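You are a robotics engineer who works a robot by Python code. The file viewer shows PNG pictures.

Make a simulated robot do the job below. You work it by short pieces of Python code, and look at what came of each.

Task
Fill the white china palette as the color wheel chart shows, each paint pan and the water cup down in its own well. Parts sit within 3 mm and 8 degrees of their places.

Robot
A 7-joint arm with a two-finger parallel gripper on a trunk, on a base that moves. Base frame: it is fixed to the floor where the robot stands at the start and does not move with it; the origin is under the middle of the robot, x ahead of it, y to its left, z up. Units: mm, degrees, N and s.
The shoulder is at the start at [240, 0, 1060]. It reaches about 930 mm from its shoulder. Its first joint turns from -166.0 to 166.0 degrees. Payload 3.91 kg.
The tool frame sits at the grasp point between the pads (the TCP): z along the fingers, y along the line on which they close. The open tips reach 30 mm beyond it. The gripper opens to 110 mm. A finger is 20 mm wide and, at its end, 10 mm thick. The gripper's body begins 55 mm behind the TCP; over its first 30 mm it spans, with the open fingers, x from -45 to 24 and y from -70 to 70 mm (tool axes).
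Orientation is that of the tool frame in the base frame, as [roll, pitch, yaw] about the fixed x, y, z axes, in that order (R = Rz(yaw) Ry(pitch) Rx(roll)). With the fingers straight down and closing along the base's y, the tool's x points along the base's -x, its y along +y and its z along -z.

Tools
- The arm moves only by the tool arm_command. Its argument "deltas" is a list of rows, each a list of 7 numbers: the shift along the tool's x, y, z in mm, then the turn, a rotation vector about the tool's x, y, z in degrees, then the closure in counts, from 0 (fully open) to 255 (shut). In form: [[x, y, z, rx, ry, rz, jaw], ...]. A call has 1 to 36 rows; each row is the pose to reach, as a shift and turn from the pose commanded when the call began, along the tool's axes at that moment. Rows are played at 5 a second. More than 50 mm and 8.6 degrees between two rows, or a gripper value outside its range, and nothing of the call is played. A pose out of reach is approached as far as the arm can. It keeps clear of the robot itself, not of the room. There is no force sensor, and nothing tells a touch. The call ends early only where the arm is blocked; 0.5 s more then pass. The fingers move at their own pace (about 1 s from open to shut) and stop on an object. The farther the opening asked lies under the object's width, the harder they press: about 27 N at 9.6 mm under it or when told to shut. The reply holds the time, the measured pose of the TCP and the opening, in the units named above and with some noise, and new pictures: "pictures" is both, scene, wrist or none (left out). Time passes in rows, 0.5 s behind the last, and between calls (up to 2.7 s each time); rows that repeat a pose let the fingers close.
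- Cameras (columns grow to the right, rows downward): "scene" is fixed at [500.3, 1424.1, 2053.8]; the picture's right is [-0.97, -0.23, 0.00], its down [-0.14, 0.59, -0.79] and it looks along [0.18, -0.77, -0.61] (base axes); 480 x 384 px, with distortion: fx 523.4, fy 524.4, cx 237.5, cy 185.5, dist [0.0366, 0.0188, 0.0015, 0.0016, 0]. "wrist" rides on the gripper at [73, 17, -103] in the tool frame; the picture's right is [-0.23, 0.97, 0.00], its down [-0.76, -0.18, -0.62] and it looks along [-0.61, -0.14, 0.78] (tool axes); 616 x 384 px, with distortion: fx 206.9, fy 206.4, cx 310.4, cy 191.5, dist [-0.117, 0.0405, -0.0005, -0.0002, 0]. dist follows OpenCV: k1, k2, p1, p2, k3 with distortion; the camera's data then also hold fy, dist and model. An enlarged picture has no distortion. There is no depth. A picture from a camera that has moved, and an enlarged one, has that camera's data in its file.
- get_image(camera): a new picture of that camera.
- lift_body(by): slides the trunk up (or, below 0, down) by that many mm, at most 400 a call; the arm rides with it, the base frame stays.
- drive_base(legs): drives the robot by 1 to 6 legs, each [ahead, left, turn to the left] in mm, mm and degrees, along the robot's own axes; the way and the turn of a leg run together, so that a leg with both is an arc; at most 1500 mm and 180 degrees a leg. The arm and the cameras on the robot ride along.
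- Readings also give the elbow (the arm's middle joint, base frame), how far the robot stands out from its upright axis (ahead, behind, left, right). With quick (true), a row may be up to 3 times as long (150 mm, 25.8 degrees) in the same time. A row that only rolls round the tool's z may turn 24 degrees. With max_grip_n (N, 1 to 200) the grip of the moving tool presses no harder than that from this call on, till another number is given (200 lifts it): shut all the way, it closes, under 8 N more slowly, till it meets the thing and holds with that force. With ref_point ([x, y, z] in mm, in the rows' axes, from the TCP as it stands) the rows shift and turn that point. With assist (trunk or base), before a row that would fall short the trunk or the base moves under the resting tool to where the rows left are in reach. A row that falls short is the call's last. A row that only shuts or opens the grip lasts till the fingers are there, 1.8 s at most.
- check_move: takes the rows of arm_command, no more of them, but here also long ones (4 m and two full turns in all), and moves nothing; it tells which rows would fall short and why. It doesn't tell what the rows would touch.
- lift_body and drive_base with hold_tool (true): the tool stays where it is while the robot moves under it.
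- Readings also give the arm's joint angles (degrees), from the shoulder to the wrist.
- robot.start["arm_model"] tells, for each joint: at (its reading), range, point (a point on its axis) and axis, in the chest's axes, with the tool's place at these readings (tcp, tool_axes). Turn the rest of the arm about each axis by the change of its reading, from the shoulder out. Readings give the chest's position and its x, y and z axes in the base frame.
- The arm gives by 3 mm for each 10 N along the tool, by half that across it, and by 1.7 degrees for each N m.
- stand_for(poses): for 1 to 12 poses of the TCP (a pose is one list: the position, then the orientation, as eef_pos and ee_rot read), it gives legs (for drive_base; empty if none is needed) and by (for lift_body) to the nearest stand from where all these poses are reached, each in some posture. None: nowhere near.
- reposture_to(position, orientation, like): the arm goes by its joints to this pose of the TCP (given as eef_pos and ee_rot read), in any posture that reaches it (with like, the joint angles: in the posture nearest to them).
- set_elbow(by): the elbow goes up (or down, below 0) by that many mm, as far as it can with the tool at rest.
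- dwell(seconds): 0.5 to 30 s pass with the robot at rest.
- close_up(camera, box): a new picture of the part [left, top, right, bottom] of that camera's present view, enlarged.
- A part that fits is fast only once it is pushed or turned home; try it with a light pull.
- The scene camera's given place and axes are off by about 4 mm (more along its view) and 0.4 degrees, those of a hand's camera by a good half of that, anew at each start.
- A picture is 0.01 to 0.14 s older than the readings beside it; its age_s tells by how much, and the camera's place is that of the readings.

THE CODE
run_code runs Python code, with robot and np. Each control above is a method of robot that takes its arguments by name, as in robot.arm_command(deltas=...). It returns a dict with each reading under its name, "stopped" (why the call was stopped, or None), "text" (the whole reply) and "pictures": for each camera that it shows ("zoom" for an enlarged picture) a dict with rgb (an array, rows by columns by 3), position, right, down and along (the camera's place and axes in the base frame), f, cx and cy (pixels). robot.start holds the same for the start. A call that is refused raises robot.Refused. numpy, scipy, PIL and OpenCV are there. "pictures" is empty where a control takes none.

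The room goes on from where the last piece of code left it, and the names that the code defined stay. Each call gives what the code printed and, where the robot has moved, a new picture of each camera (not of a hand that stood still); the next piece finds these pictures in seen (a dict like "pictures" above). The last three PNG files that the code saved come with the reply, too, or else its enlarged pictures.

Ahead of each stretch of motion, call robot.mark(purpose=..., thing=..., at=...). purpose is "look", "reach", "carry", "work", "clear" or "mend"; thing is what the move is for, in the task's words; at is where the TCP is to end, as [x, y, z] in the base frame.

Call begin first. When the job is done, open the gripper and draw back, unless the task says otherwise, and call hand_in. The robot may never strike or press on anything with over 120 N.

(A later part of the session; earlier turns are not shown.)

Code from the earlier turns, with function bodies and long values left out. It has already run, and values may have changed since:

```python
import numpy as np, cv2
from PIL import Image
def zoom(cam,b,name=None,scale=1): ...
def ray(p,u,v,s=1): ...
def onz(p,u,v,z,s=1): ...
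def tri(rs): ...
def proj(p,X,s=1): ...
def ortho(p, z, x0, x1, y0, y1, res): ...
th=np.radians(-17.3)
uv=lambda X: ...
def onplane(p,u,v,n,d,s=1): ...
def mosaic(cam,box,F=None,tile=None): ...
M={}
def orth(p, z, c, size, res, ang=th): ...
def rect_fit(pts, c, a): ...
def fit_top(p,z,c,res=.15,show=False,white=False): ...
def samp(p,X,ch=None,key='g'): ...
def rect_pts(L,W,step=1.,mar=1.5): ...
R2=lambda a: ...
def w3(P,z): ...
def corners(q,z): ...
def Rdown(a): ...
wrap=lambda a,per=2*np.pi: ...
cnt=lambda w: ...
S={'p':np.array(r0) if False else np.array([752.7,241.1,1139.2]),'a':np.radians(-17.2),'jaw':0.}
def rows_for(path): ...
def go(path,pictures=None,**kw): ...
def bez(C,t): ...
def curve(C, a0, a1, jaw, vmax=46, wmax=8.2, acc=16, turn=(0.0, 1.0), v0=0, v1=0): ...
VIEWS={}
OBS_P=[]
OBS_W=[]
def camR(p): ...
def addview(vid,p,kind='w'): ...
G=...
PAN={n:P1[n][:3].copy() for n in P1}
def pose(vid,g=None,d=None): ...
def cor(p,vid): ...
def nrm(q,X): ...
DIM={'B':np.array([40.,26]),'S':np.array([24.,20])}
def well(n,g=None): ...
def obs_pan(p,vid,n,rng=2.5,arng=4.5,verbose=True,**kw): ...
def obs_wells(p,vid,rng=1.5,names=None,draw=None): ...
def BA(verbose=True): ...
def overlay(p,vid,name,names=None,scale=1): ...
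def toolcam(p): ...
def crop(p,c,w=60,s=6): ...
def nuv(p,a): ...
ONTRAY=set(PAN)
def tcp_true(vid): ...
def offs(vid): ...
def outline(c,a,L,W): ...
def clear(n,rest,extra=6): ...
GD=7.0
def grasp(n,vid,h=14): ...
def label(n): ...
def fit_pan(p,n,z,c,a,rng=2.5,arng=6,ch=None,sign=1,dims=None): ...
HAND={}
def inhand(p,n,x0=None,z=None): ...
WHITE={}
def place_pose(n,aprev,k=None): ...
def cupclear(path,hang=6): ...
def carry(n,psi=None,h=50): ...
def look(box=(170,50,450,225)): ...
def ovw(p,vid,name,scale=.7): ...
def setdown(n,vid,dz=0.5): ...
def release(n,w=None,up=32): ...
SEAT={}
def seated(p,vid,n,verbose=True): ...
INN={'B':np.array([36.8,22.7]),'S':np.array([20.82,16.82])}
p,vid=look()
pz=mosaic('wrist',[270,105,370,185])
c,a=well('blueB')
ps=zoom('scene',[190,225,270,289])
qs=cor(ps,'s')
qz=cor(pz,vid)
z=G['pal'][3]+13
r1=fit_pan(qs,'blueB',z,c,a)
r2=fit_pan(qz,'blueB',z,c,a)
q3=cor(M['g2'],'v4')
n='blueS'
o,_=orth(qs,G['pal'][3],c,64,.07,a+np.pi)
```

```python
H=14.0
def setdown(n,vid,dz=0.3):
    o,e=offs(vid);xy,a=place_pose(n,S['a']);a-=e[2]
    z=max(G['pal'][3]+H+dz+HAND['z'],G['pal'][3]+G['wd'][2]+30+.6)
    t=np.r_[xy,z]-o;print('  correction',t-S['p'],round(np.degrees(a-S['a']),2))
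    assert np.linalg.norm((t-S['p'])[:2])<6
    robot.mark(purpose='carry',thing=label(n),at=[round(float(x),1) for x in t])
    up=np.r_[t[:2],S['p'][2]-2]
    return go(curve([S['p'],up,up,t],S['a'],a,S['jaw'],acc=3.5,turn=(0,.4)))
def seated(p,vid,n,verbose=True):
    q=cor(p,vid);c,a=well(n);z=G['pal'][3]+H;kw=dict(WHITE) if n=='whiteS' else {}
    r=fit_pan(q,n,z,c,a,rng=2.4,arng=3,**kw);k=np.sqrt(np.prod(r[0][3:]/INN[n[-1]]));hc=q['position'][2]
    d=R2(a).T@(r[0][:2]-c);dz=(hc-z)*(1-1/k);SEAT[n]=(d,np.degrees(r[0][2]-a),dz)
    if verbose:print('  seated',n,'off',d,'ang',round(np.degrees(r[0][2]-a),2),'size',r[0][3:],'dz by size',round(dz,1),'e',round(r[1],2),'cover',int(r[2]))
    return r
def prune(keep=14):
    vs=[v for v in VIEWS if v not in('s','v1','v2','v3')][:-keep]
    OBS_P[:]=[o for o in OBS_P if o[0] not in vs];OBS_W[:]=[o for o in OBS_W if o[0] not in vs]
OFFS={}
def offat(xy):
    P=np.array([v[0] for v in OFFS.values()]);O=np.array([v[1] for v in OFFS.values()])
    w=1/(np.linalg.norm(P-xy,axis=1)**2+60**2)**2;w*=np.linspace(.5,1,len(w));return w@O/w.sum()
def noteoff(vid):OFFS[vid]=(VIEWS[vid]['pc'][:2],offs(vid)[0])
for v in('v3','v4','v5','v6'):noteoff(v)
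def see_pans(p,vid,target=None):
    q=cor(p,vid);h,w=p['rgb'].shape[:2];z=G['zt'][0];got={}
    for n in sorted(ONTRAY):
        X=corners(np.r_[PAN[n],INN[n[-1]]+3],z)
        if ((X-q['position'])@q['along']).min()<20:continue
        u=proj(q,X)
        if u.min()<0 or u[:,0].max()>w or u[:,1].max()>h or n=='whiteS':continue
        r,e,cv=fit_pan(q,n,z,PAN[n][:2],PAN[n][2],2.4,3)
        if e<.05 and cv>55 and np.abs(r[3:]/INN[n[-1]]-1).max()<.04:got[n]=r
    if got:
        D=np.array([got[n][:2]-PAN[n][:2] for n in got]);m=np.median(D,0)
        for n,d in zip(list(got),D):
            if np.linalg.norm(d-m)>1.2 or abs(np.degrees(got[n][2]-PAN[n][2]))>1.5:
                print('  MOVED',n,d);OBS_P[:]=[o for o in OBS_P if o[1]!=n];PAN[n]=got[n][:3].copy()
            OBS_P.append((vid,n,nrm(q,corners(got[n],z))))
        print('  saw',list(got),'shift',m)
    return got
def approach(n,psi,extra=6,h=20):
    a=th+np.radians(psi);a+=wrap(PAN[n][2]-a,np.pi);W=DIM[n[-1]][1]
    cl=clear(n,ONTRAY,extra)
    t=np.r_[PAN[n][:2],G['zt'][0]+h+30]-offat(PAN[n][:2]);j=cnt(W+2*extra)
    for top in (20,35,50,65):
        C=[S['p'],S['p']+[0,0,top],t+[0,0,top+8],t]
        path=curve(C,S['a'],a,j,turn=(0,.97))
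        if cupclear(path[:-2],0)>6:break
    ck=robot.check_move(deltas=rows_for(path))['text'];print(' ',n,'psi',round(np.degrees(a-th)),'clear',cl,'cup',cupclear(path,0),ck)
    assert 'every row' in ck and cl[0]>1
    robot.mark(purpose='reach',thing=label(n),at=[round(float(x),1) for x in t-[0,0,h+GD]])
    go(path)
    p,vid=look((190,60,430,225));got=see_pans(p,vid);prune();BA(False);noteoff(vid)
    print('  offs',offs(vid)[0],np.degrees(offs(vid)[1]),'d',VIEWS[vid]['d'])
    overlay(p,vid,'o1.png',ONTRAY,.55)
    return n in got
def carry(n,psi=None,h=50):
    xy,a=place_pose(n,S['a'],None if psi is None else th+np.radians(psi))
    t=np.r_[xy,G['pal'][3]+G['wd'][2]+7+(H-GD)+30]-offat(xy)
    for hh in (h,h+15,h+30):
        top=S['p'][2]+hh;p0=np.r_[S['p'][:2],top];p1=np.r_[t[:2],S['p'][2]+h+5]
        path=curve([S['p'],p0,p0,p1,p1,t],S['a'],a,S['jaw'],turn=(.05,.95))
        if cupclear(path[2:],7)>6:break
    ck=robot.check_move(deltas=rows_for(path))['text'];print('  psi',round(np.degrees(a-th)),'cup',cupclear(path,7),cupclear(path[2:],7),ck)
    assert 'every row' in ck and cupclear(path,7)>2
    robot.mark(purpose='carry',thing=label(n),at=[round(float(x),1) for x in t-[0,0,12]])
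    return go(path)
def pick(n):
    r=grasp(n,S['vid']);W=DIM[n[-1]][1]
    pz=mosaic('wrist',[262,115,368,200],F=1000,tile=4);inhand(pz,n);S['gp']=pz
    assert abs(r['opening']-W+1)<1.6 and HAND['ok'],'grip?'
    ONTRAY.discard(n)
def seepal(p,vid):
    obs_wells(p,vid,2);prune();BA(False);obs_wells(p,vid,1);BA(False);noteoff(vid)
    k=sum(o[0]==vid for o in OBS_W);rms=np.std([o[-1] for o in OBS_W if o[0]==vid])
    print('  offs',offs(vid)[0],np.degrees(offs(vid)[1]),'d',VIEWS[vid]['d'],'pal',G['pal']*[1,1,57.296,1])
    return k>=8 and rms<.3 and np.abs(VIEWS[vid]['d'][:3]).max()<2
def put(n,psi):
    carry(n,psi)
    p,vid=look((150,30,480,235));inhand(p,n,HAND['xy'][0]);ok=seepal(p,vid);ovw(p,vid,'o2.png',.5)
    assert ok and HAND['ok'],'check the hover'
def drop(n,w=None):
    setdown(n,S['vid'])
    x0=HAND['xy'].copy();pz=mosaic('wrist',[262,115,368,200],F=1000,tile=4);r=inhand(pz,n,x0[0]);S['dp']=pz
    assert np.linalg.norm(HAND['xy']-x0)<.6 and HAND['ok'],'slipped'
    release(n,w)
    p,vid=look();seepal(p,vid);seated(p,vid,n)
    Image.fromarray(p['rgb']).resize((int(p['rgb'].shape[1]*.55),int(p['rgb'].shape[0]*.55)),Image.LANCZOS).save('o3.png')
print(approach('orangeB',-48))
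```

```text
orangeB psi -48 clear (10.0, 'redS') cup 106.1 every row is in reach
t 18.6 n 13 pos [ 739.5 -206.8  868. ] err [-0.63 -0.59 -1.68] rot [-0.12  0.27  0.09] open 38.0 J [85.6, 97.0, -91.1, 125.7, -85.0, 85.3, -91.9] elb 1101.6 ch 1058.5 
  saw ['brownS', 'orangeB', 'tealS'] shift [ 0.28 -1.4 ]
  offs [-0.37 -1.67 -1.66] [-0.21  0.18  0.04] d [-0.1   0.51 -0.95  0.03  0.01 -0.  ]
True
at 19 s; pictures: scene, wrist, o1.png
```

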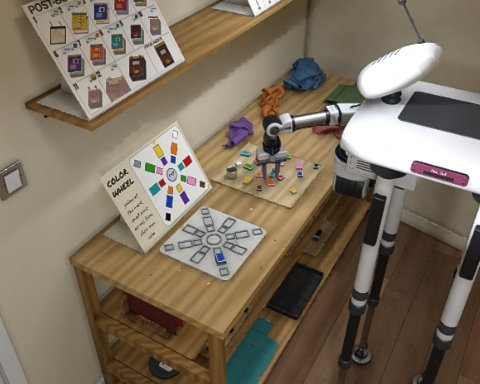

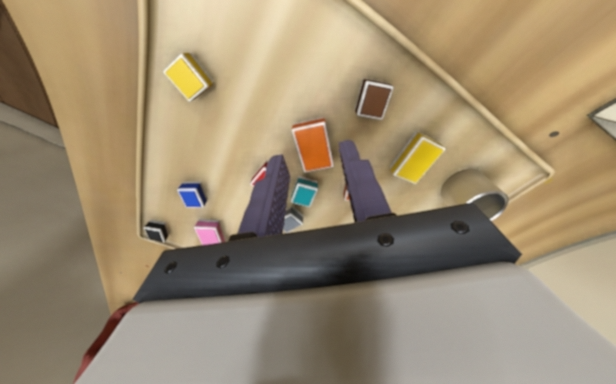

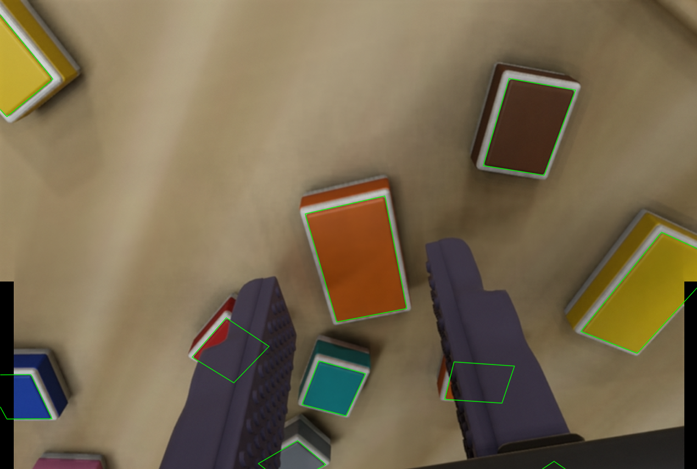

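```python
PD={}
def notedims(n):
    kw=dict(WHITE) if n=='whiteS' else {}
    r=fit_pan(cor(S['pic'],S['vid']),n,G['zt'][0],PAN[n][:2],PAN[n][2],1.2,1.5,**kw);PD[n]=r[0][3:].copy();print('  dims',PD[n],'at',r[0][:2]-PAN[n][:2])
def inhand(p,n,x0=None,z=None):
    q=toolcam(p);z=(30-GD if x0 is None else HAND['z']) if z is None else z
    kw=dict(WHITE) if n=='whiteS' else {};D=PD.get(n,INN[n[-1]]);zc=q['position'][2]
    best=None
    for x in ([0,-4,4,-8,8] if x0 is None else [x0]):
        r=fit_pan(q,n,z,[x,0],0,rng=2.4,arng=3,**kw)
        if best is None or r[2]>best[2]:best=r
        if r[2]>60:break
    r=best;k=r[0][3]/D[0]*.6+r[0][4]/D[1]*.4;zs=(z-zc)/k+zc
    if x0 is None and abs(zs-z)<3:
        z=.75*zs+.25*z;r=fit_pan(q,n,z,r[0][:2],0,rng=1.6,arng=3,**kw)
    print('  in hand',n,r[0][:2],round(np.degrees(r[0][2]),2),r[0][3:],'e',round(r[1],2),'cover',int(r[2]),'z',round(z,1),'by size',round(zs,1))
    HAND.update(n=n,xy=r[0][:2].copy(),a=r[0][2],z=z,ok=r[2]>25 and abs(zs-z)<2);return r
notedims('orangeB');pick('orangeB');put('orangeB',-46)
```

```text
dims [36.96 22.78] at [ 0.02 -0.07]
t 20.3 n 4 pos [ 740.  -205.8  845.1] err [-0.74  0.73  0.13] rot [-0.1  -0.26  0.1 ] open 25.6 J [85.5, 95.4, -94.2, 125.9, -88.4, 83.2, -91.5] elb 1089.6 ch 1058.5 
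  in hand orangeB [-0.61  0.14] -0.02 [36.84 22.78] e 0.01 cover 95 z 23.7 by size 24.0
  psi -46 cup 87.9 87.9 every row is in reach
t 23.1 n 11 pos [920.2  63.9 859.7] err [-0.34  0.93  0.27] rot [-0.09 -0.04 -0.42] open 25.2 J [34.1, 97.3, -94.6, 108.1, -84.6, 83.5, -60.4] elb 1099.3 ch 1058.9 
  in hand orangeB [-0.64  0.08] 0.0 [36.88 22.72] e 0.02 cover 100 z 23.7 by size 24.0
  v8 well edges 24 rms 0.87
  v8 well edges 25 rms 0.14
  offs [-0.57  1.69 -0.85] [-0.26 -0.1  -0.33] d [ 0.86 -0.02 -0.46 -0.01 -0.05 -0.06] pal [875.78 151.33 -18.15 809.77]
at 23 s; pictures: scene, wrist, o2.png
```

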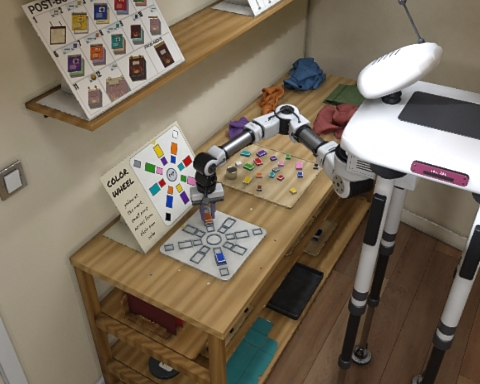

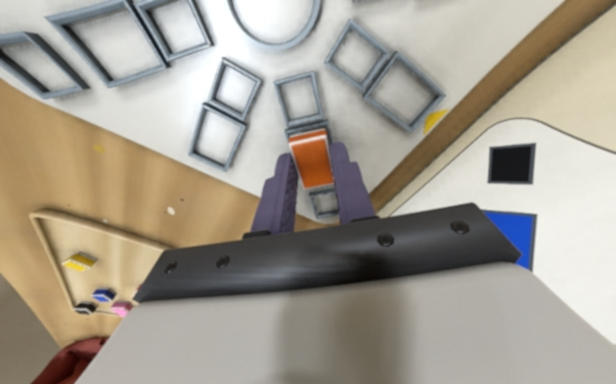

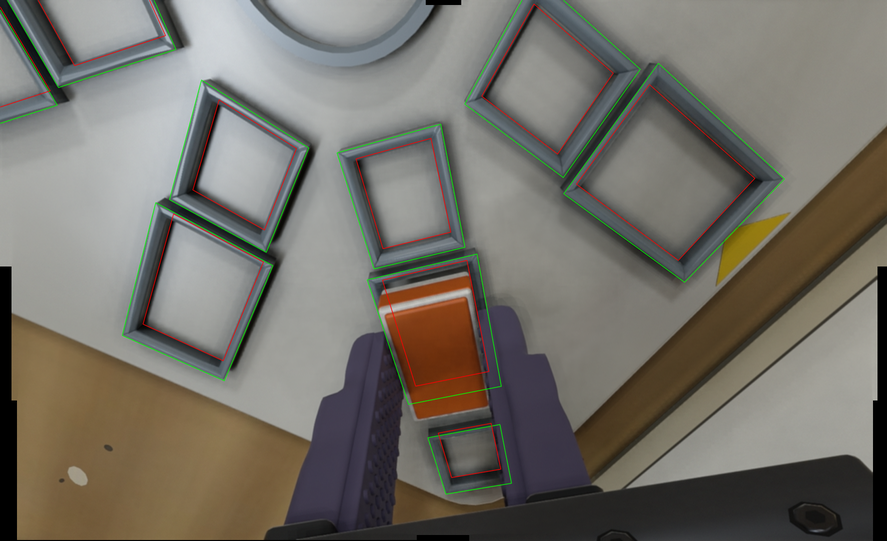

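```python
drop('orangeB')
assert np.abs(SEAT['orangeB'][0]).max()<1.3 and abs(SEAT['orangeB'][2])<1.5
print(approach('yellowB',-84))
```

```text
correction [  0.59  -1.95 -10.79] 0.36
t 24.1 n 3 pos [919.7  61.7 849. ] err [-1.43  0.68  0.36] rot [ 0.14 -0.27 -0.38] open 25.2 J [34.4, 96.5, -95.5, 108.2, -85.6, 82.6, -60.9] elb 1098.4 ch 1058.8 
  in hand orangeB [-0.63  0.12] 0.04 [36.9  22.72] e 0.02 cover 100 z 23.7 by size 24.0
t 25.5 n 4 pos [920.1  61.7 880.2] err [-1.03  0.68 -0.44] rot [ 0.09 -0.4  -0.38] open 38.1 J [34.8, 98.8, -92.4, 108.1, -82.5, 84.8, -61.4] elb 1111.2 ch 1058.8 
  v9 well edges 22 rms 0.24
  v9 well edges 26 rms 0.07
  offs [-0.85  0.26 -0.53] [-0.01 -0.24 -0.29] d [-0.23  0.13  0.34 -0.01 -0.02 -0.01] pal [875.87 151.27 -18.15 809.61]
  seated orangeB off [ 0.23 -0.54] ang 0.01 size [36.91 22.77] dz by size 0.5 e 0.01 cover 100
  yellowB psi -84 clear (14.9, 'cup') cup 19.1 every row is in reach
t 27.7 n 9 pos [ 829.  -198.9  871.1] err [-1.7   0.97 -0.76] rot [ 0.04 -0.31  0.2 ] open 38.1 J [71.0, 98.1, -93.2, 112.6, -83.8, 83.8, -55.3] elb 1110.4 ch 1062.2 
  saw ['brownS', 'yellowB'] shift [ 0.37 -0.53]
  offs [-1.64  0.61 -0.68] [ 0.06 -0.23  0.19] d [-0.1   0.49  0.43  0.03  0.01 -0.02]
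True
at 28 s; pictures: scene, wrist, o3.png, o1.png
```

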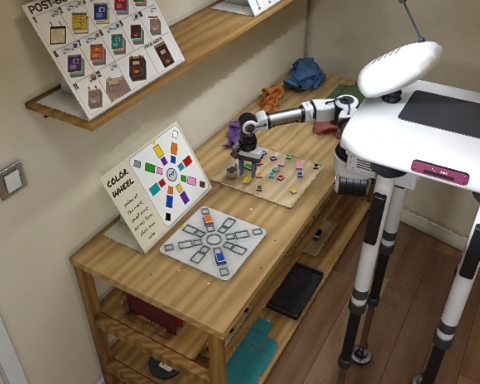

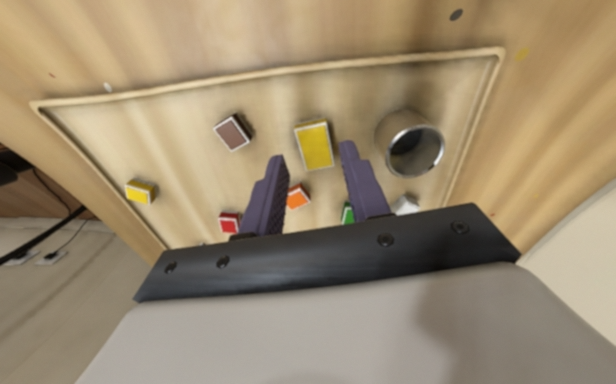

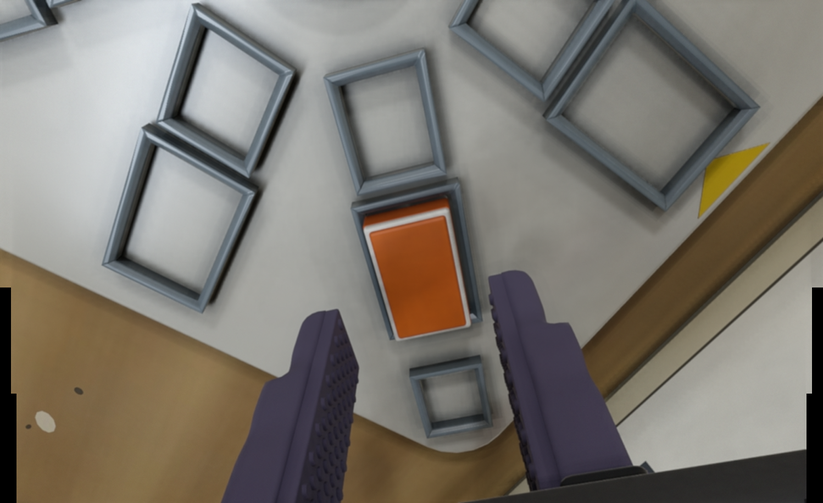

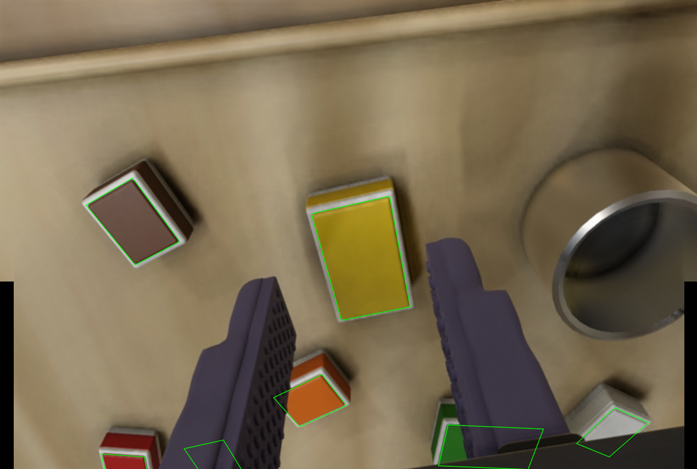

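```python
M['cup1']=(mosaic('wrist',[360,90,470,205]),S['vid'])
def okseat(n):assert np.abs(SEAT[n][0]).max()<1.3 and abs(SEAT[n][2])<1.6 and abs(SEAT[n][1])<4,'seat?'
def do(n,psi,w=None):
    notedims(n);pick(n);put(n,psi);drop(n,w);okseat(n)
do('yellowB',-1)
print(approach('greenB',-10))
```

```text
dims [36.8  22.72] at [-0.04  0.04]
t 29.6 n 5 pos [ 830.1 -201.1  844. ] err [-1.88  1.08  0.02] rot [-0.14 -0.18 -0.27] open 25.2 J [70.6, 96.3, -96.2, 112.0, -86.6, 81.9, -55.0] elb 1099.5 ch 1062.2 
  in hand yellowB [1.47 0.11] 0.06 [36.84 22.73] e 0.01 cover 91 z 22.7 by size 22.5
  psi -1 cup 16.8 16.8 every row is in reach
t 32.9 n 14 pos [973.9 117.9 859.8] err [ 1.04 -0.74 -0.15] rot [ 0.06 -0.13 -0.  ] open 25.2 J [22.3, 94.7, -93.9, 95.1, -85.7, 85.6, -106.6] elb 1089.0 ch 1062.2 
  in hand yellowB [1.49 0.11] -0.02 [36.84 22.74] e 0.01 cover 91 z 22.7 by size 22.5
  v11 well edges 29 rms 0.73
  v11 well edges 38 rms 0.23
  offs [ 0.89  0.45 -0.61] [ 0.2  -0.18 -0.04] d [-0.24  0.28  1.12  0.13 -0.03  0.02] pal [875.99 151.16 -18.16 809.37]
  correction [ -1.36   0.34 -13.02] -0.04
t 33.9 n 4 pos [971.4 119.2 847.4] err [-0.1   0.22  0.47] rot [ 0.1  -0.03 -0.06] open 25.2 J [22.3, 93.9, -94.9, 95.5, -86.6, 84.6, -106.2] elb 1083.6 ch 1062.2 
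  in hand yellowB [1.49 0.14] -0.04 [36.84 22.74] e 0.02 cover 93 z 22.7 by size 22.5
t 35.6 n 4 pos [969.8 119.3 880.5] err [-1.7   0.32  1.57] rot [ 0.06 -0.13 -0.06] open 38.1 J [22.6, 95.4, -91.7, 95.6, -84.9, 87.7, -106.2] elb 1095.9 ch 1062.7 
  v12 well edges 25 rms 0.66
  v12 well edges 32 rms 0.11
  offs [-0.1   0.37 -0.05] [-0.03 -0.12 -0.1 ] d [ 0.    0.71 -0.28  0.02 -0.01  0.04] pal [876.07 151.03 -18.18 809.39]
  seated yellowB off [-0.58 -0.33] ang 0.06 size [36.93 22.81] dz by size 0.7 e 0.0 cover 100
  greenB psi -10 clear (5.4, 'redB') cup 10.0 every row is in reach
t 38.5 n 13 pos [ 845.1 -295.5  871.5] err [-0.33 -0.35  0.45] rot [0.27 0.31 0.12] open 38.1 J [71.4, 94.4, -91.7, 97.1, -85.6, 88.0, -144.2] elb 1089.1 ch 1062.7 
  saw ['greenB', 'redB'] shift [-0.09  0.72]
  offs [-0.34 -0.17  0.22] [0.24 0.28 0.08] d [ 0.   -0.36  0.34 -0.03  0.04  0.04]
True
at 38 s; pictures: scene, wrist, o2.png, o3.png, o1.png
```

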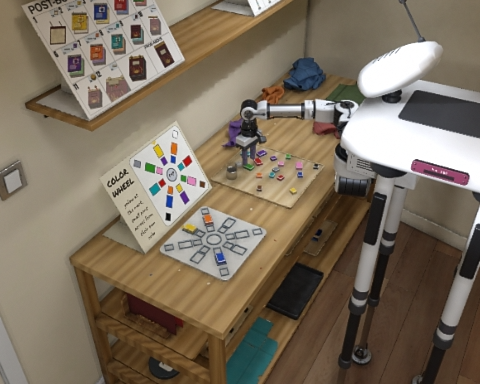

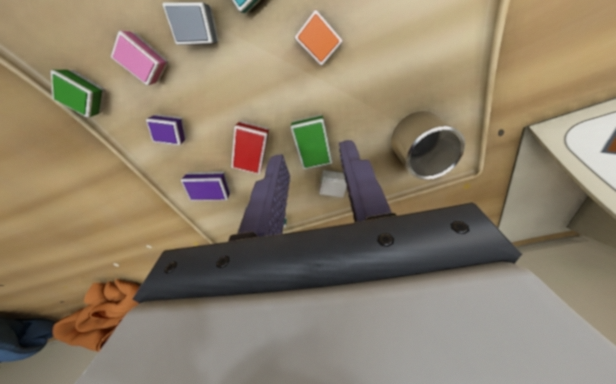

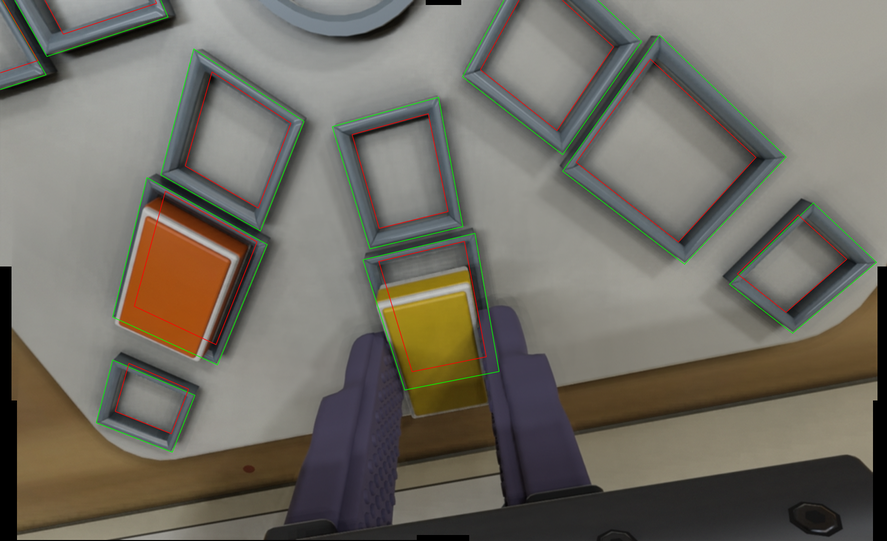

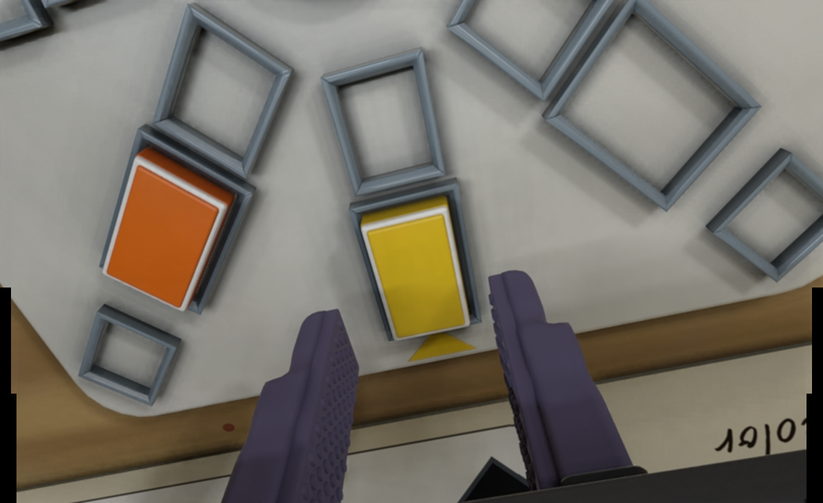

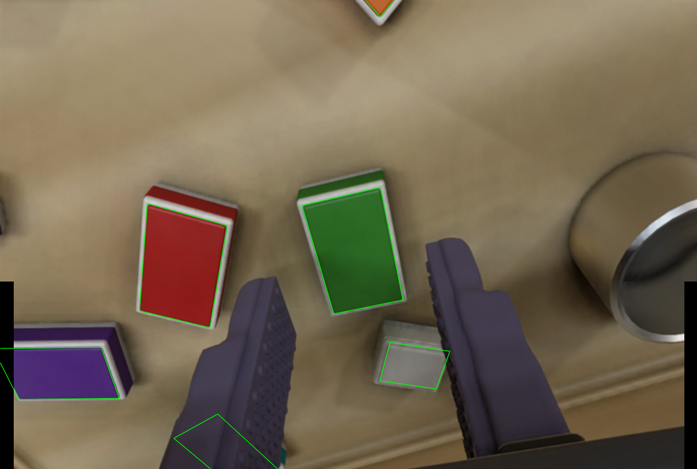

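```python
M['cup2']=(mosaic('wrist',[300,95,480,215]),S['vid'])
do('greenB',44)
print(approach('redB',-40))
```

```text
dims [36.8  22.72] at [ 0.   -0.07]
t 40.3 n 5 pos [ 843.3 -295.6  843. ] err [-1.2  -0.69  0.02] rot [ 0.14  0.27 -0.07] open 25.3 J [71.4, 92.7, -93.5, 97.4, -87.5, 86.4, -144.0] elb 1069.9 ch 1056.2 
  in hand greenB [0.65 0.13] 0.15 [36.96 22.72] e 0.01 cover 83 z 22.1 by size 21.8
  psi 44 cup 13.8 9.4 every row is in reach
t 43.7 n 15 pos [965.6 195.6 856.7] err [-0.03 -0.32 -2.53] rot [-0.   -0.   -0.08] open 25.2 J [13.0, 94.5, -93.3, 93.0, -85.7, 86.6, -144.3] elb 1080.7 ch 1056.2 
  in hand greenB [0.63 0.15] 0.19 [36.95 22.68] e 0.01 cover 100 z 22.1 by size 21.9
  v14 well edges 14 rms 1.14
  v14 well edges 16 rms 0.21
  offs [-0.19  0.24 -1.39] [ 0.07 -0.1  -0.12] d [ 1.    0.01  0.54  0.07 -0.03  0.02] pal [875.88 150.92 -18.16 809.21]
  correction [  0.26   0.05 -12.25] 0.18
t 44.6 n 3 pos [964.4 195.3 847.3] err [-1.49 -0.67  0.32] rot [-0.04 -0.13 -0.15] open 25.2 J [13.2, 93.8, -94.0, 93.3, -86.5, 85.8, -144.3] elb 1077.9 ch 1056.2 
  in hand greenB [0.64 0.06] 0.17 [36.91 22.64] e 0.01 cover 100 z 22.1 by size 22.0
t 46.3 n 4 pos [965.  195.  879.7] err [-0.89 -0.97  0.72] rot [ 0.05 -0.09 -0.15] open 38.2 J [13.3, 96.2, -91.6, 93.1, -84.0, 88.1, -144.6] elb 1091.9 ch 1056.2 
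  v15 well edges 12 rms 0.74
  v15 well edges 19 rms 0.17
  offs [-0.63 -0.38 -0.04] [ 0.   -0.11 -0.25] d [ 0.56 -0.54 -0.84 -0.04 -0.06  0.03] pal [875.72 150.98 -18.15 809.41]
  seated greenB off [-0.51 -0.4 ] ang -0.02 size [36.89 22.81] dz by size 0.6 e 0.01 cover 100
  redB psi -40 clear (24.8, 'purpleB') cup 13.3 every row is in reach
t 50.0 n 16 pos [ 812.1 -339.4  869. ] err [-1.45 -0.62 -1.07] rot [-0.    0.    0.06] open 38.2 J [76.6, 96.2, -93.0, 95.9, -84.1, 86.4, -121.2] elb 1092.9 ch 1055.5 
  saw ['purpleS', 'redB'] shift [-0.62  1.08]
  offs [-0.91 -1.12 -1.13] [ 0.09 -0.03  0.03] d [ 0.49 -0.74  0.24 -0.01 -0.01 -0.02]
True
at 50 s; pictures: scene, wrist, o2.png, o3.png, o1.png
```

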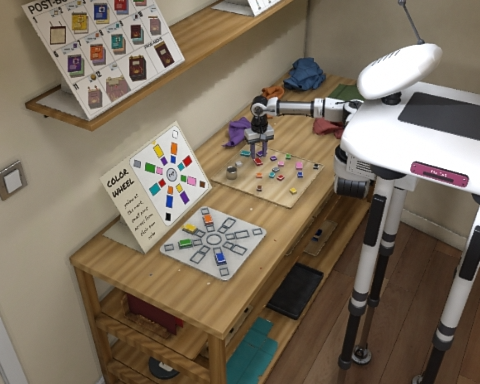

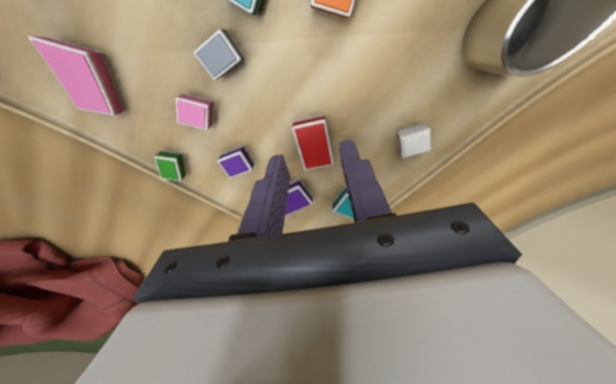

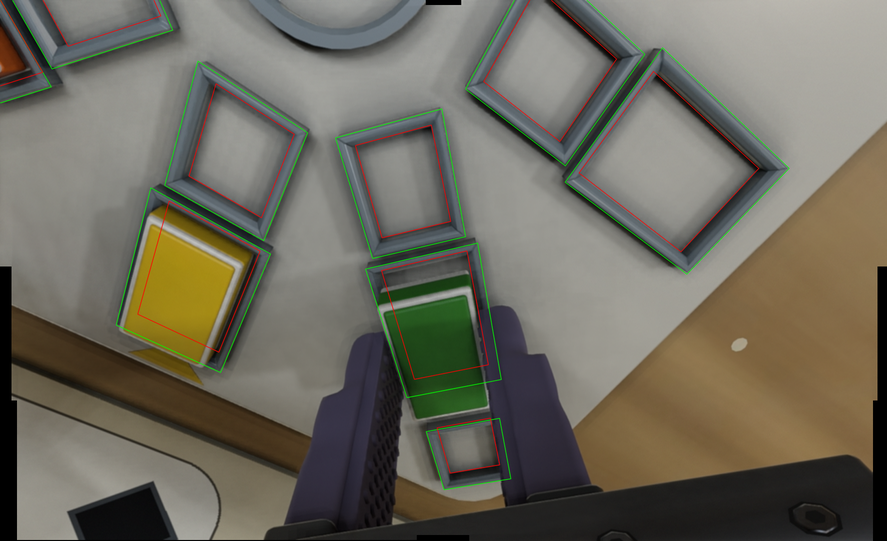

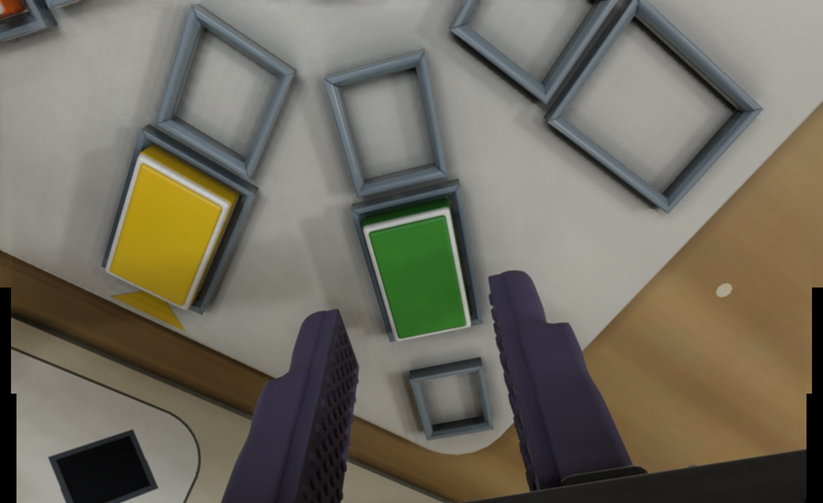

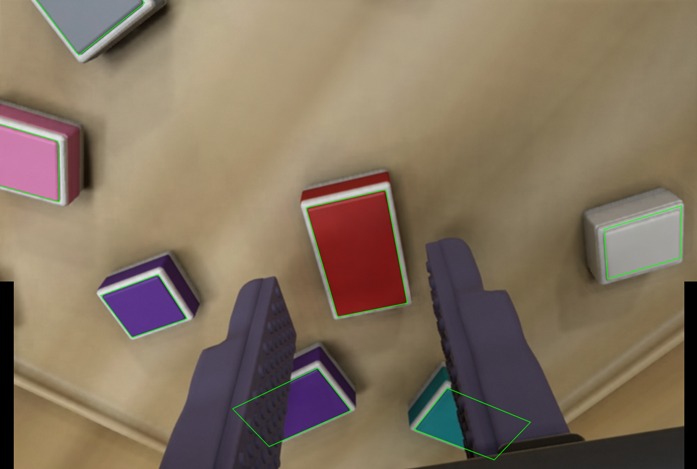

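```python
M['wh1']=(mosaic('wrist',[380,110,450,175]),S['vid'])
STP=[offs(v)[0] for v in('v6','v9','v12','v15')];STT=np.array([-.2,-.95,0.])
def offat(xy): return np.mean(STP,0) if xy[1]>-80 else STT
def osteady(vid):
    o,e=offs(vid);return .7*offat(VIEWS[vid]['pc'][:2])+.3*o,e*.6
def grasp(n,vid,shift=(0,0)):
    o,e=osteady(vid);W=DIM[n[-1]][1]
    a=S['a']+wrap(PAN[n][2]-S['a'],np.pi)
    t=np.r_[PAN[n][:2]+shift,G['zt'][0]-GD+30]-o
    robot.mark(purpose='reach',thing=label(n),at=[round(float(x),1) for x in t])
    lat=np.linalg.norm(t[:2]-S['p'][:2])
    up=np.r_[t[:2],S['p'][2]]
    C=[S['p'],up,up,t] if lat>3 else [S['p'],(up+t)/2,t]
    path=curve(C,S['a'],a,S['jaw'],acc=9,turn=(0,.55))
    path+=[(t,a,cnt(W-6))]
    return go(path)
def setdown(n,vid,dz=0.3):
    o,e=osteady(vid);xy,a=place_pose(n,S['a']);a-=e[2]
    z=max(G['pal'][3]+H+dz+HAND['z'],G['pal'][3]+G['wd'][2]+30+.6)
    t=np.r_[xy,z]-o;print('  correction',t-S['p'],round(np.degrees(a-S['a']),2))
    assert np.linalg.norm((t-S['p'])[:2])<6
    robot.mark(purpose='carry',thing=label(n),at=[round(float(x),1) for x in t])
    up=np.r_[t[:2],S['p'][2]-2]
    return go(curve([S['p'],up,up,t],S['a'],a,S['jaw'],acc=3.5,turn=(0,.4)))
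def do(n,psi,w=None):
    notedims(n);pick(n);put(n,psi);drop(n,w);STP.append(offs(S['vid'])[0]);okseat(n)
do('redB',-91)
print(approach('tealB',10))
```

```text
dims [36.91 22.76] at [-0.06  0.02]
t 51.9 n 5 pos [ 811.  -338.6  845.4] err [-2.43 -0.8   1.9 ] rot [0.   0.   0.11] open 25.2 J [76.3, 94.4, -95.0, 96.1, -86.1, 84.6, -120.8] elb 1082.1 ch 1055.5 
  in hand redB [ 0.11 -0.04] 0.05 [36.9  22.72] e 0.02 cover 100 z 23.3 by size 23.4
  psi -91 cup 22.9 22.9 every row is in reach
t 54.9 n 13 pos [847.1  55.7 859.7] err [ 1.96 -0.44  0.57] rot [-0.16  0.16  0.01] open 25.2 J [41.9, 102.5, -95.4, 122.7, -82.2, 79.0, -9.7] elb 1127.5 ch 1055.4 
  in hand redB [ 0.09 -0.06] 0.01 [36.89 22.7 ] e 0.01 cover 100 z 23.3 by size 23.5
  v17 well edges 21 rms 1.06
  v17 well edges 26 rms 0.17
  offs [ 1.66 -0.23  0.41] [-0.19  0.26 -0.02] d [-0.27  0.89  0.2   0.09  0.07  0.07] pal [875.71 150.85 -18.16 809.28]
  correction [ -0.65  -0.14 -12.15] -0.02
t 55.8 n 3 pos [844.6  55.3 847.9] err [ 0.11 -0.7   0.92] rot [-0.06  0.13  0.03] open 25.2 J [41.9, 101.6, -96.9, 123.0, -83.7, 78.1, -9.3] elb 1124.3 ch 1055.4 
  in hand redB [ 0.1  -0.12] 0.02 [36.89 22.69] e 0.01 cover 95 z 23.3 by size 23.5
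t 57.5 n 4 pos [843.1  55.8 879.4] err [-1.39 -0.2   0.42] rot [-0.06  0.13  0.03] open 38.3 J [42.8, 103.9, -92.9, 123.0, -79.7, 80.2, -10.2] elb 1140.1 ch 1055.3 
  v18 well edges 24 rms 0.62
  v18 well edges 29 rms 0.16
  offs [-0.32 -0.81 -0.06] [-0.11  0.14  0.07] d [-0.37 -0.73  0.18 -0.02 -0.05  0.04] pal [875.8  150.89 -18.15 809.23]
  seated redB off [0.23 0.2 ] ang 0.14 size [36.91 22.75] dz by size 0.4 e 0.0 cover 100
  tealB psi 10 clear (31.7, 'purpleB') cup 15.8 would fall short: row 15, 16 (row 15: joint 7 at its end (1 is at the shoulder); short by 24.0 mm and 3.0 degrees; another posture of the arm reaches the last pose; with assist the robot looks for a place from which the rows are in reach)
Traceback (most recent call last):
  File "code35", line 28, in <module>
    print(approach('tealB',10))
          ~~~~~~~~^^^^^^^^^^^^
  File "code30", line 51, in approach
    assert 'every row' in ck and cl[0]>1
           ^^^^^^^^^^^^^^^^^^^^^^^^^^^^^
AssertionError
at 58 s; pictures: scene, wrist, o2.png, o3.png
```

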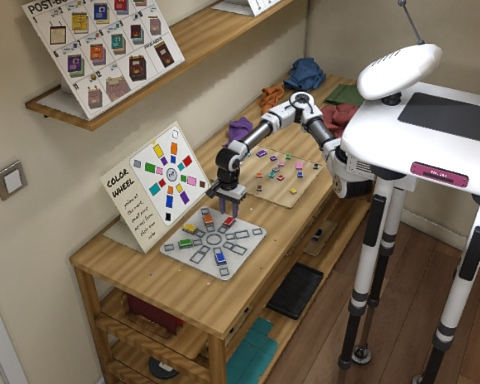

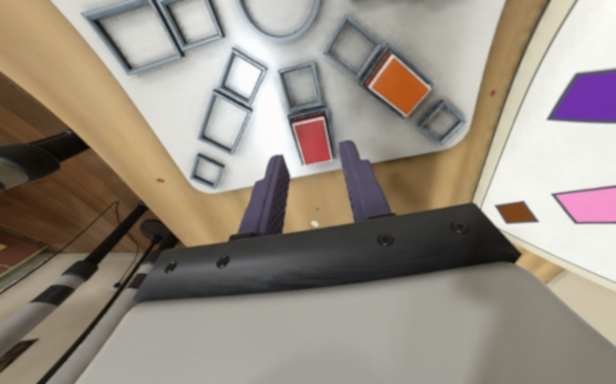

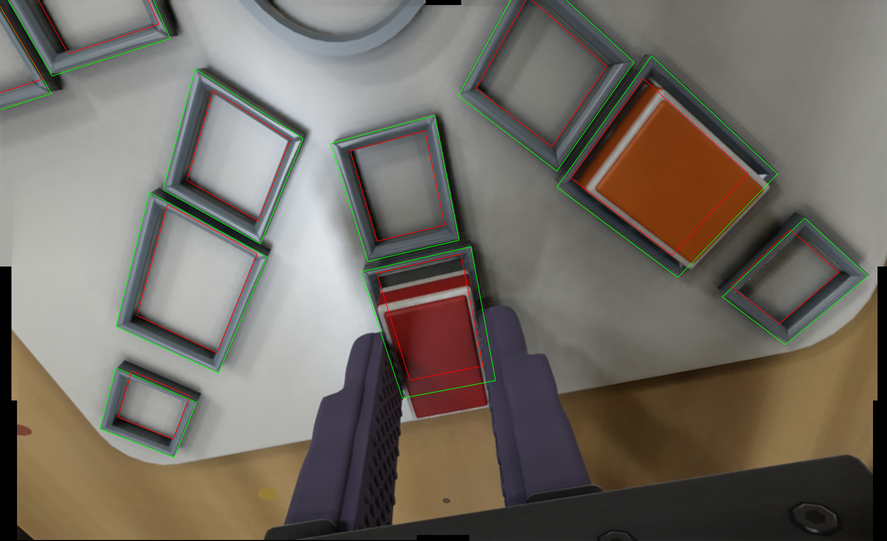

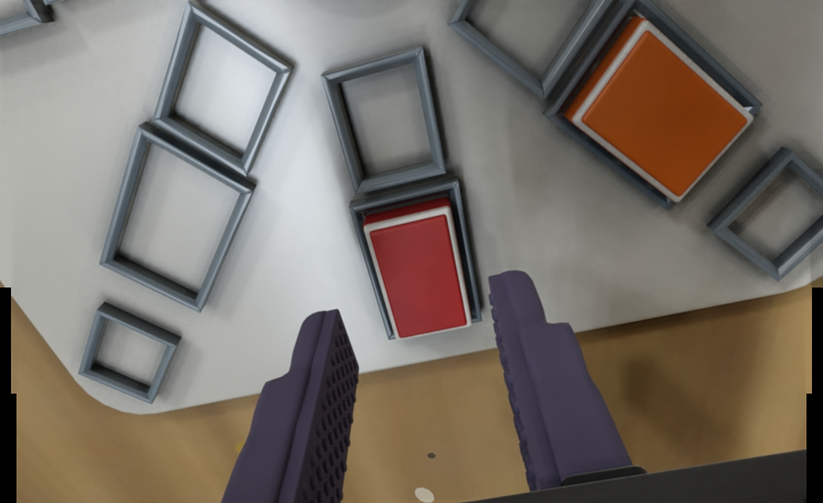

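```python
print(approach('tealB',-170))
```

```text
tealB psi -170 clear (31.7, 'purpleB') cup 15.5 every row is in reach
t 60.9 n 14 pos [ 875.1 -388.1  872.2] err [-1.59 -0.37  2.05] rot [ 0.   -0.    0.06] open 38.3 J [64.2, 100.7, -100.8, 74.8, -76.7, 82.6, -1.8] elb 1116.5 ch 1055.3 
  saw ['tealB'] shift [-0.09 -0.78]
  offs [-0.26 -1.8   1.98] [-0.    0.05  0.03] d [-0.21  0.51 -0.86  0.01 -0.03  0.01]
True
at 61 s; pictures: scene, wrist, o1.png
```

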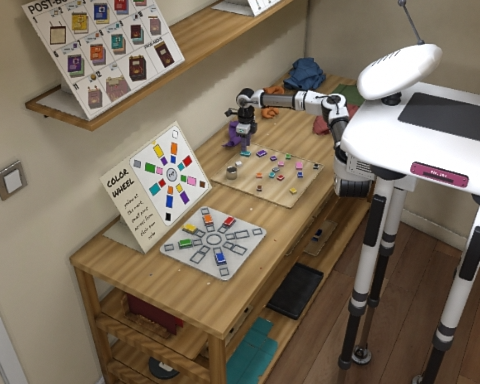

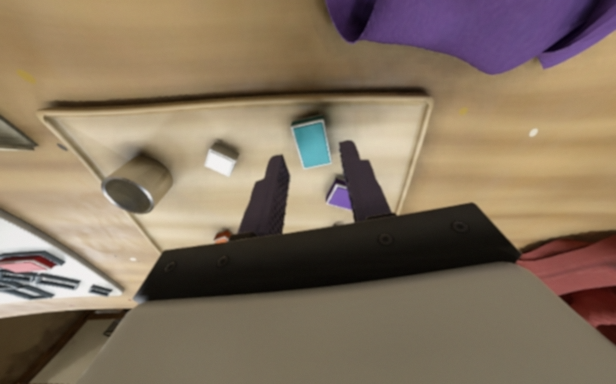

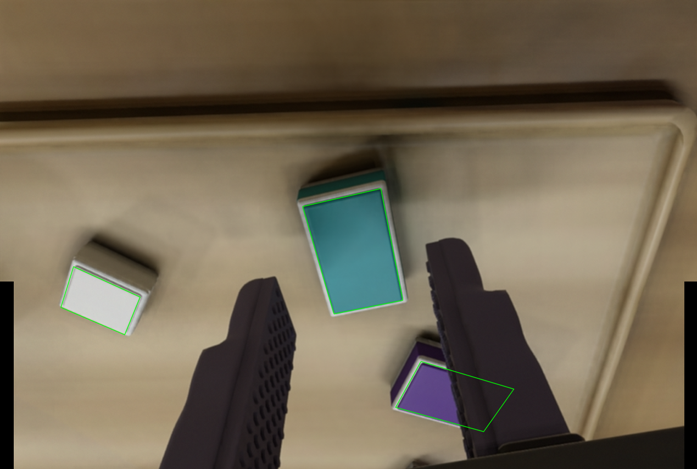

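```python
do('tealB',-91)
print(approach('purpleB',-112))
```

```text
dims [37.19 22.96] at [ 0.01 -0.02]
t 62.8 n 5 pos [ 875.8 -388.5  842.5] err [-0.97 -0.73  0.03] rot [ 0.  -0.   0.1] open 25.4 J [64.0, 98.6, -102.5, 74.9, -78.3, 80.4, -1.5] elb 1099.3 ch 1055.3 
  in hand tealB [ 0.68 -0.26] -0.17 [37.2 22.9] e 0.01 cover 100 z 23.3 by size 23.4
  psi -91 cup 14.8 14.8 every row is in reach
t 66.8 n 18 pos [906.7 244.  858.4] err [-0.82 -1.28 -0.35] rot [ 0.13  0.06 -0.18] open 25.4 J [10.1, 101.1, -97.8, 102.1, -80.4, 80.0, 1.8] elb 1118.9 ch 1053.8 
  in hand tealB [ 0.7 -0.3] -0.13 [37.16 22.92] e 0.01 cover 81 z 23.3 by size 23.5
  v20 well edges 25 rms 0.3
  v20 well edges 25 rms 0.07
  offs [-1.66 -1.74 -0.7 ] [ 0.15  0.16 -0.22] d [-0.48  0.02  0.05 -0.02  0.03 -0.01] pal [875.82 150.64 -18.14 809.01]
  correction [  0.33   0.31 -11.74] 0.18
t 67.7 n 3 pos [907.5 245.1 847. ] err [-0.35 -0.49 -0.01] rot [0.25 0.13 0.14] open 25.4 J [9.8, 100.3, -98.8, 102.0, -81.4, 79.2, 1.4] elb 1113.6 ch 1053.8 
  in hand tealB [ 0.71 -0.28] -0.14 [37.15 22.89] e 0.01 cover 81 z 23.3 by size 23.6
t 69.4 n 4 pos [906.8 243.8 879.9] err [-1.05 -1.79  0.89] rot [-0.22 -0.03  0.14] open 38.3 J [10.0, 102.9, -96.1, 101.8, -78.6, 81.8, 1.0] elb 1130.2 ch 1053.8 
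  v21 well edges 17 rms 0.38
  v21 well edges 21 rms 0.06
  offs [-1.07 -1.07 -0.08] [-0.32 -0.01  0.08] d [-0.63 -0.51 -0.59 -0.    0.04  0.07] pal [875.96 150.7  -18.16 808.92]
  seated tealB off [-0.17  0.01] ang 0.13 size [36.97 22.8 ] dz by size 0.7 e 0.0 cover 100
  purpleB psi -112 clear (17.1, 'purpleS') cup 15.8 every row is in reach
t 73.4 n 18 pos [ 807.6 -402.6  869.2] err [-3.38  0.32 -0.69] rot [ 0.01 -0.14  0.17] open 38.3 J [75.3, 98.2, -96.5, 84.7, -81.1, 84.2, -59.2] elb 1103.6 ch 1056.0 
  saw ['pinkS', 'purpleB'] shift [-0.46 -0.32]
  offs [-1.48 -0.34 -0.94] [ 0.09 -0.08  0.08] d [ 0.75  0.17  0.58  0.07  0.03 -0.04]
True
at 73 s; pictures: scene, wrist, o2.png, o3.png, o1.png
```

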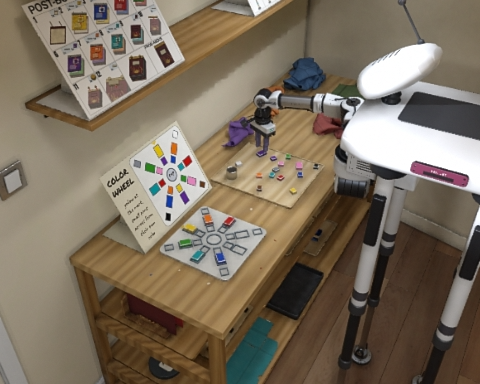

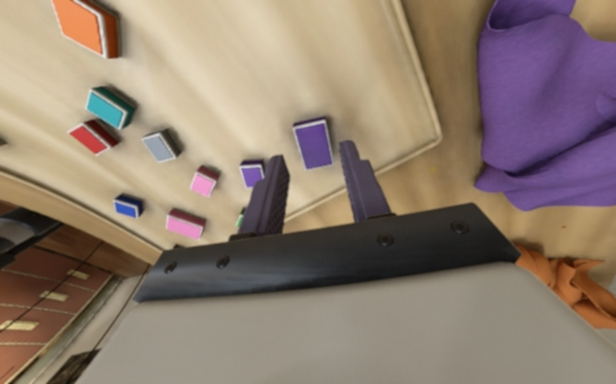

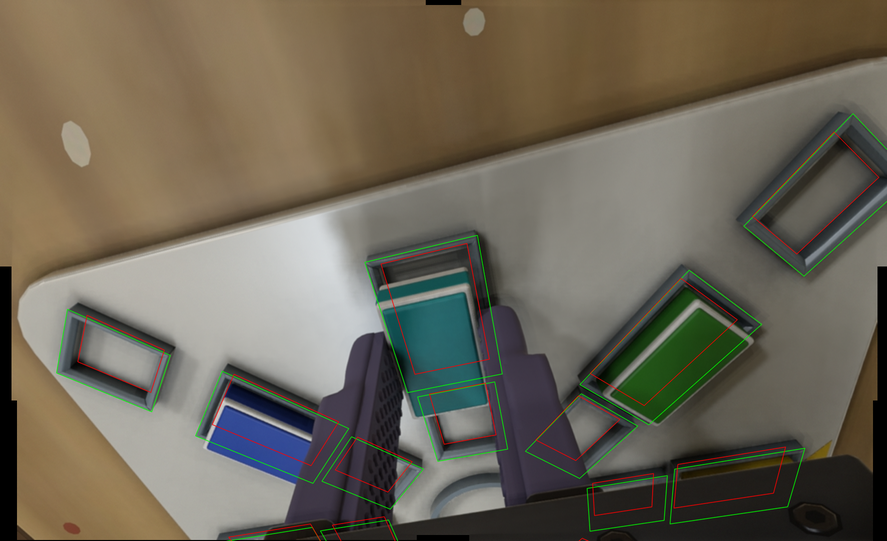

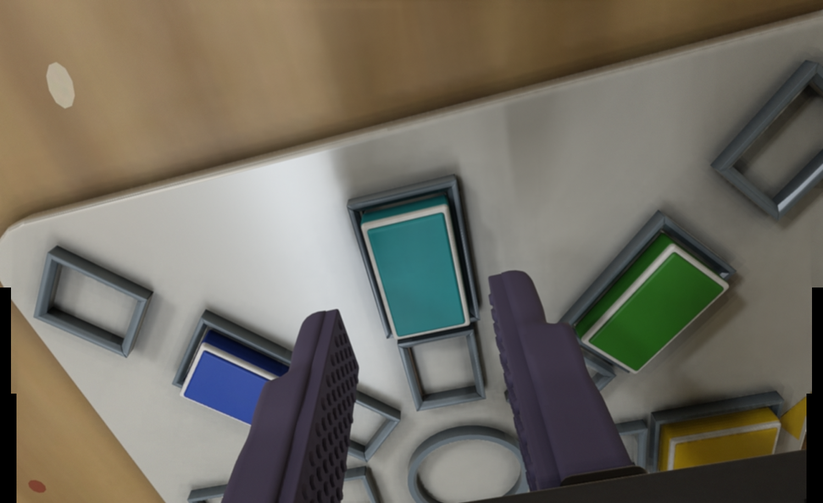

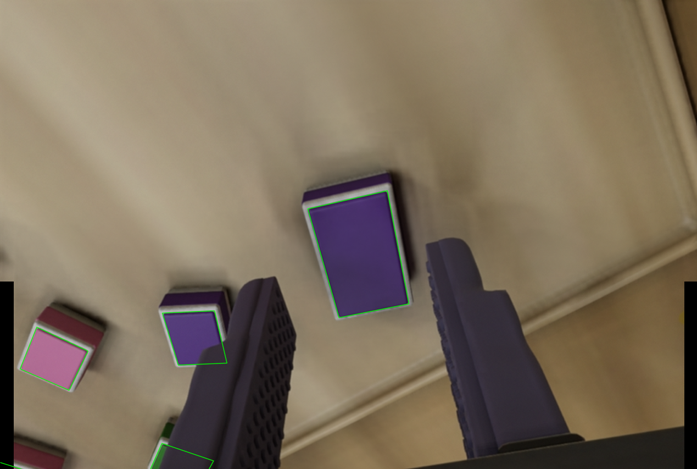

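```python
do('purpleB',-1)
print(approach('pinkB',-64))
```

```text
dims [36.96 22.79] at [-0.09  0.05]
t 75.2 n 5 pos [ 809.7 -403.7  843.2] err [-1.38 -0.61  0.08] rot [-0.06 -0.08  0.14] open 25.5 J [74.9, 96.3, -98.3, 84.4, -82.8, 82.2, -59.0] elb 1091.9 ch 1056.0 
  in hand purpleB [ 0.57 -0.21] 0.0 [37.02 22.78] e 0.01 cover 85 z 22.7 by size 22.6
  psi -1 cup 43.3 43.3 every row is in reach
t 79.4 n 19 pos [782.9 182.6 858. ] err [ 0.66  0.22 -0.56] rot [ 0.06  0.19 -0.42] open 25.5 J [25.6, 99.7, -92.9, 129.8, -84.1, 81.5, -75.2] elb 1116.6 ch 1053.1 
  in hand purpleB [ 0.58 -0.24] 0.1 [36.99 22.66] e 0.03 cover 100 z 22.7 by size 22.9
  v23 well edges 32 rms 0.72
  v23 well edges 37 rms 0.15
  offs [-0.08 -0.4   0.36] [ 0.06  0.15 -0.32] d [-0.06  0.13  0.81 -0.02 -0.06  0.01] pal [876.01 150.7  -18.18 808.78]
  correction [ -0.14  -0.01 -12.73] 0.29
t 80.5 n 4 pos [781.7 182.1 845.9] err [-0.4  -0.28  0.07] rot [ 0.13  0.06 -0.21] open 25.5 J [25.4, 98.9, -94.8, 129.9, -86.0, 80.6, -75.3] elb 1108.3 ch 1053.2 
  in hand purpleB [ 0.6  -0.22] 0.08 [36.97 22.67] e 0.02 cover 100 z 22.7 by size 22.9
t 82.4 n 4 pos [780.6 181.  877.4] err [-1.5  -1.38 -0.43] rot [ 0.22  0.03 -0.21] open 38.4 J [26.2, 101.0, -90.4, 129.8, -81.7, 82.6, -76.2] elb 1121.2 ch 1053.1 
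  v24 well edges 32 rms 0.62
  v24 well edges 33 rms 0.12
  offs [ 0.02 -0.99 -1.44] [ 0.08 -0.01 -0.11] d [-0.47  0.81  0.46  0.05 -0.06  0.06] pal [876.07 150.64 -18.18 808.76]
  seated purpleB off [-0.23 -0.27] ang 0.17 size [36.92 22.78] dz by size 0.5 e 0.0 cover 100
  pinkB psi -64 clear (26.6, 'blackS') cup 163.3 every row is in reach
t 85.8 n 15 pos [ 643.5 -346.3  871.4] err [ 0.24 -1.75  1.5 ] rot [ 0.23 -0.17  0.37] open 38.4 J [103.6, 96.2, -90.6, 116.1, -84.5, 86.5, -103.6] elb 1095.1 ch 1055.0 
  saw ['blackS', 'pinkB', 'pinkS'] shift [-0.47  0.03]
  offs [ 0.62 -1.4   1.43] [ 0.22 -0.25  0.14] d [ 0.38  0.06  0.2   0.03 -0.01 -0.04]
True
at 86 s; pictures: scene, wrist, o2.png, o3.png, o1.png
```

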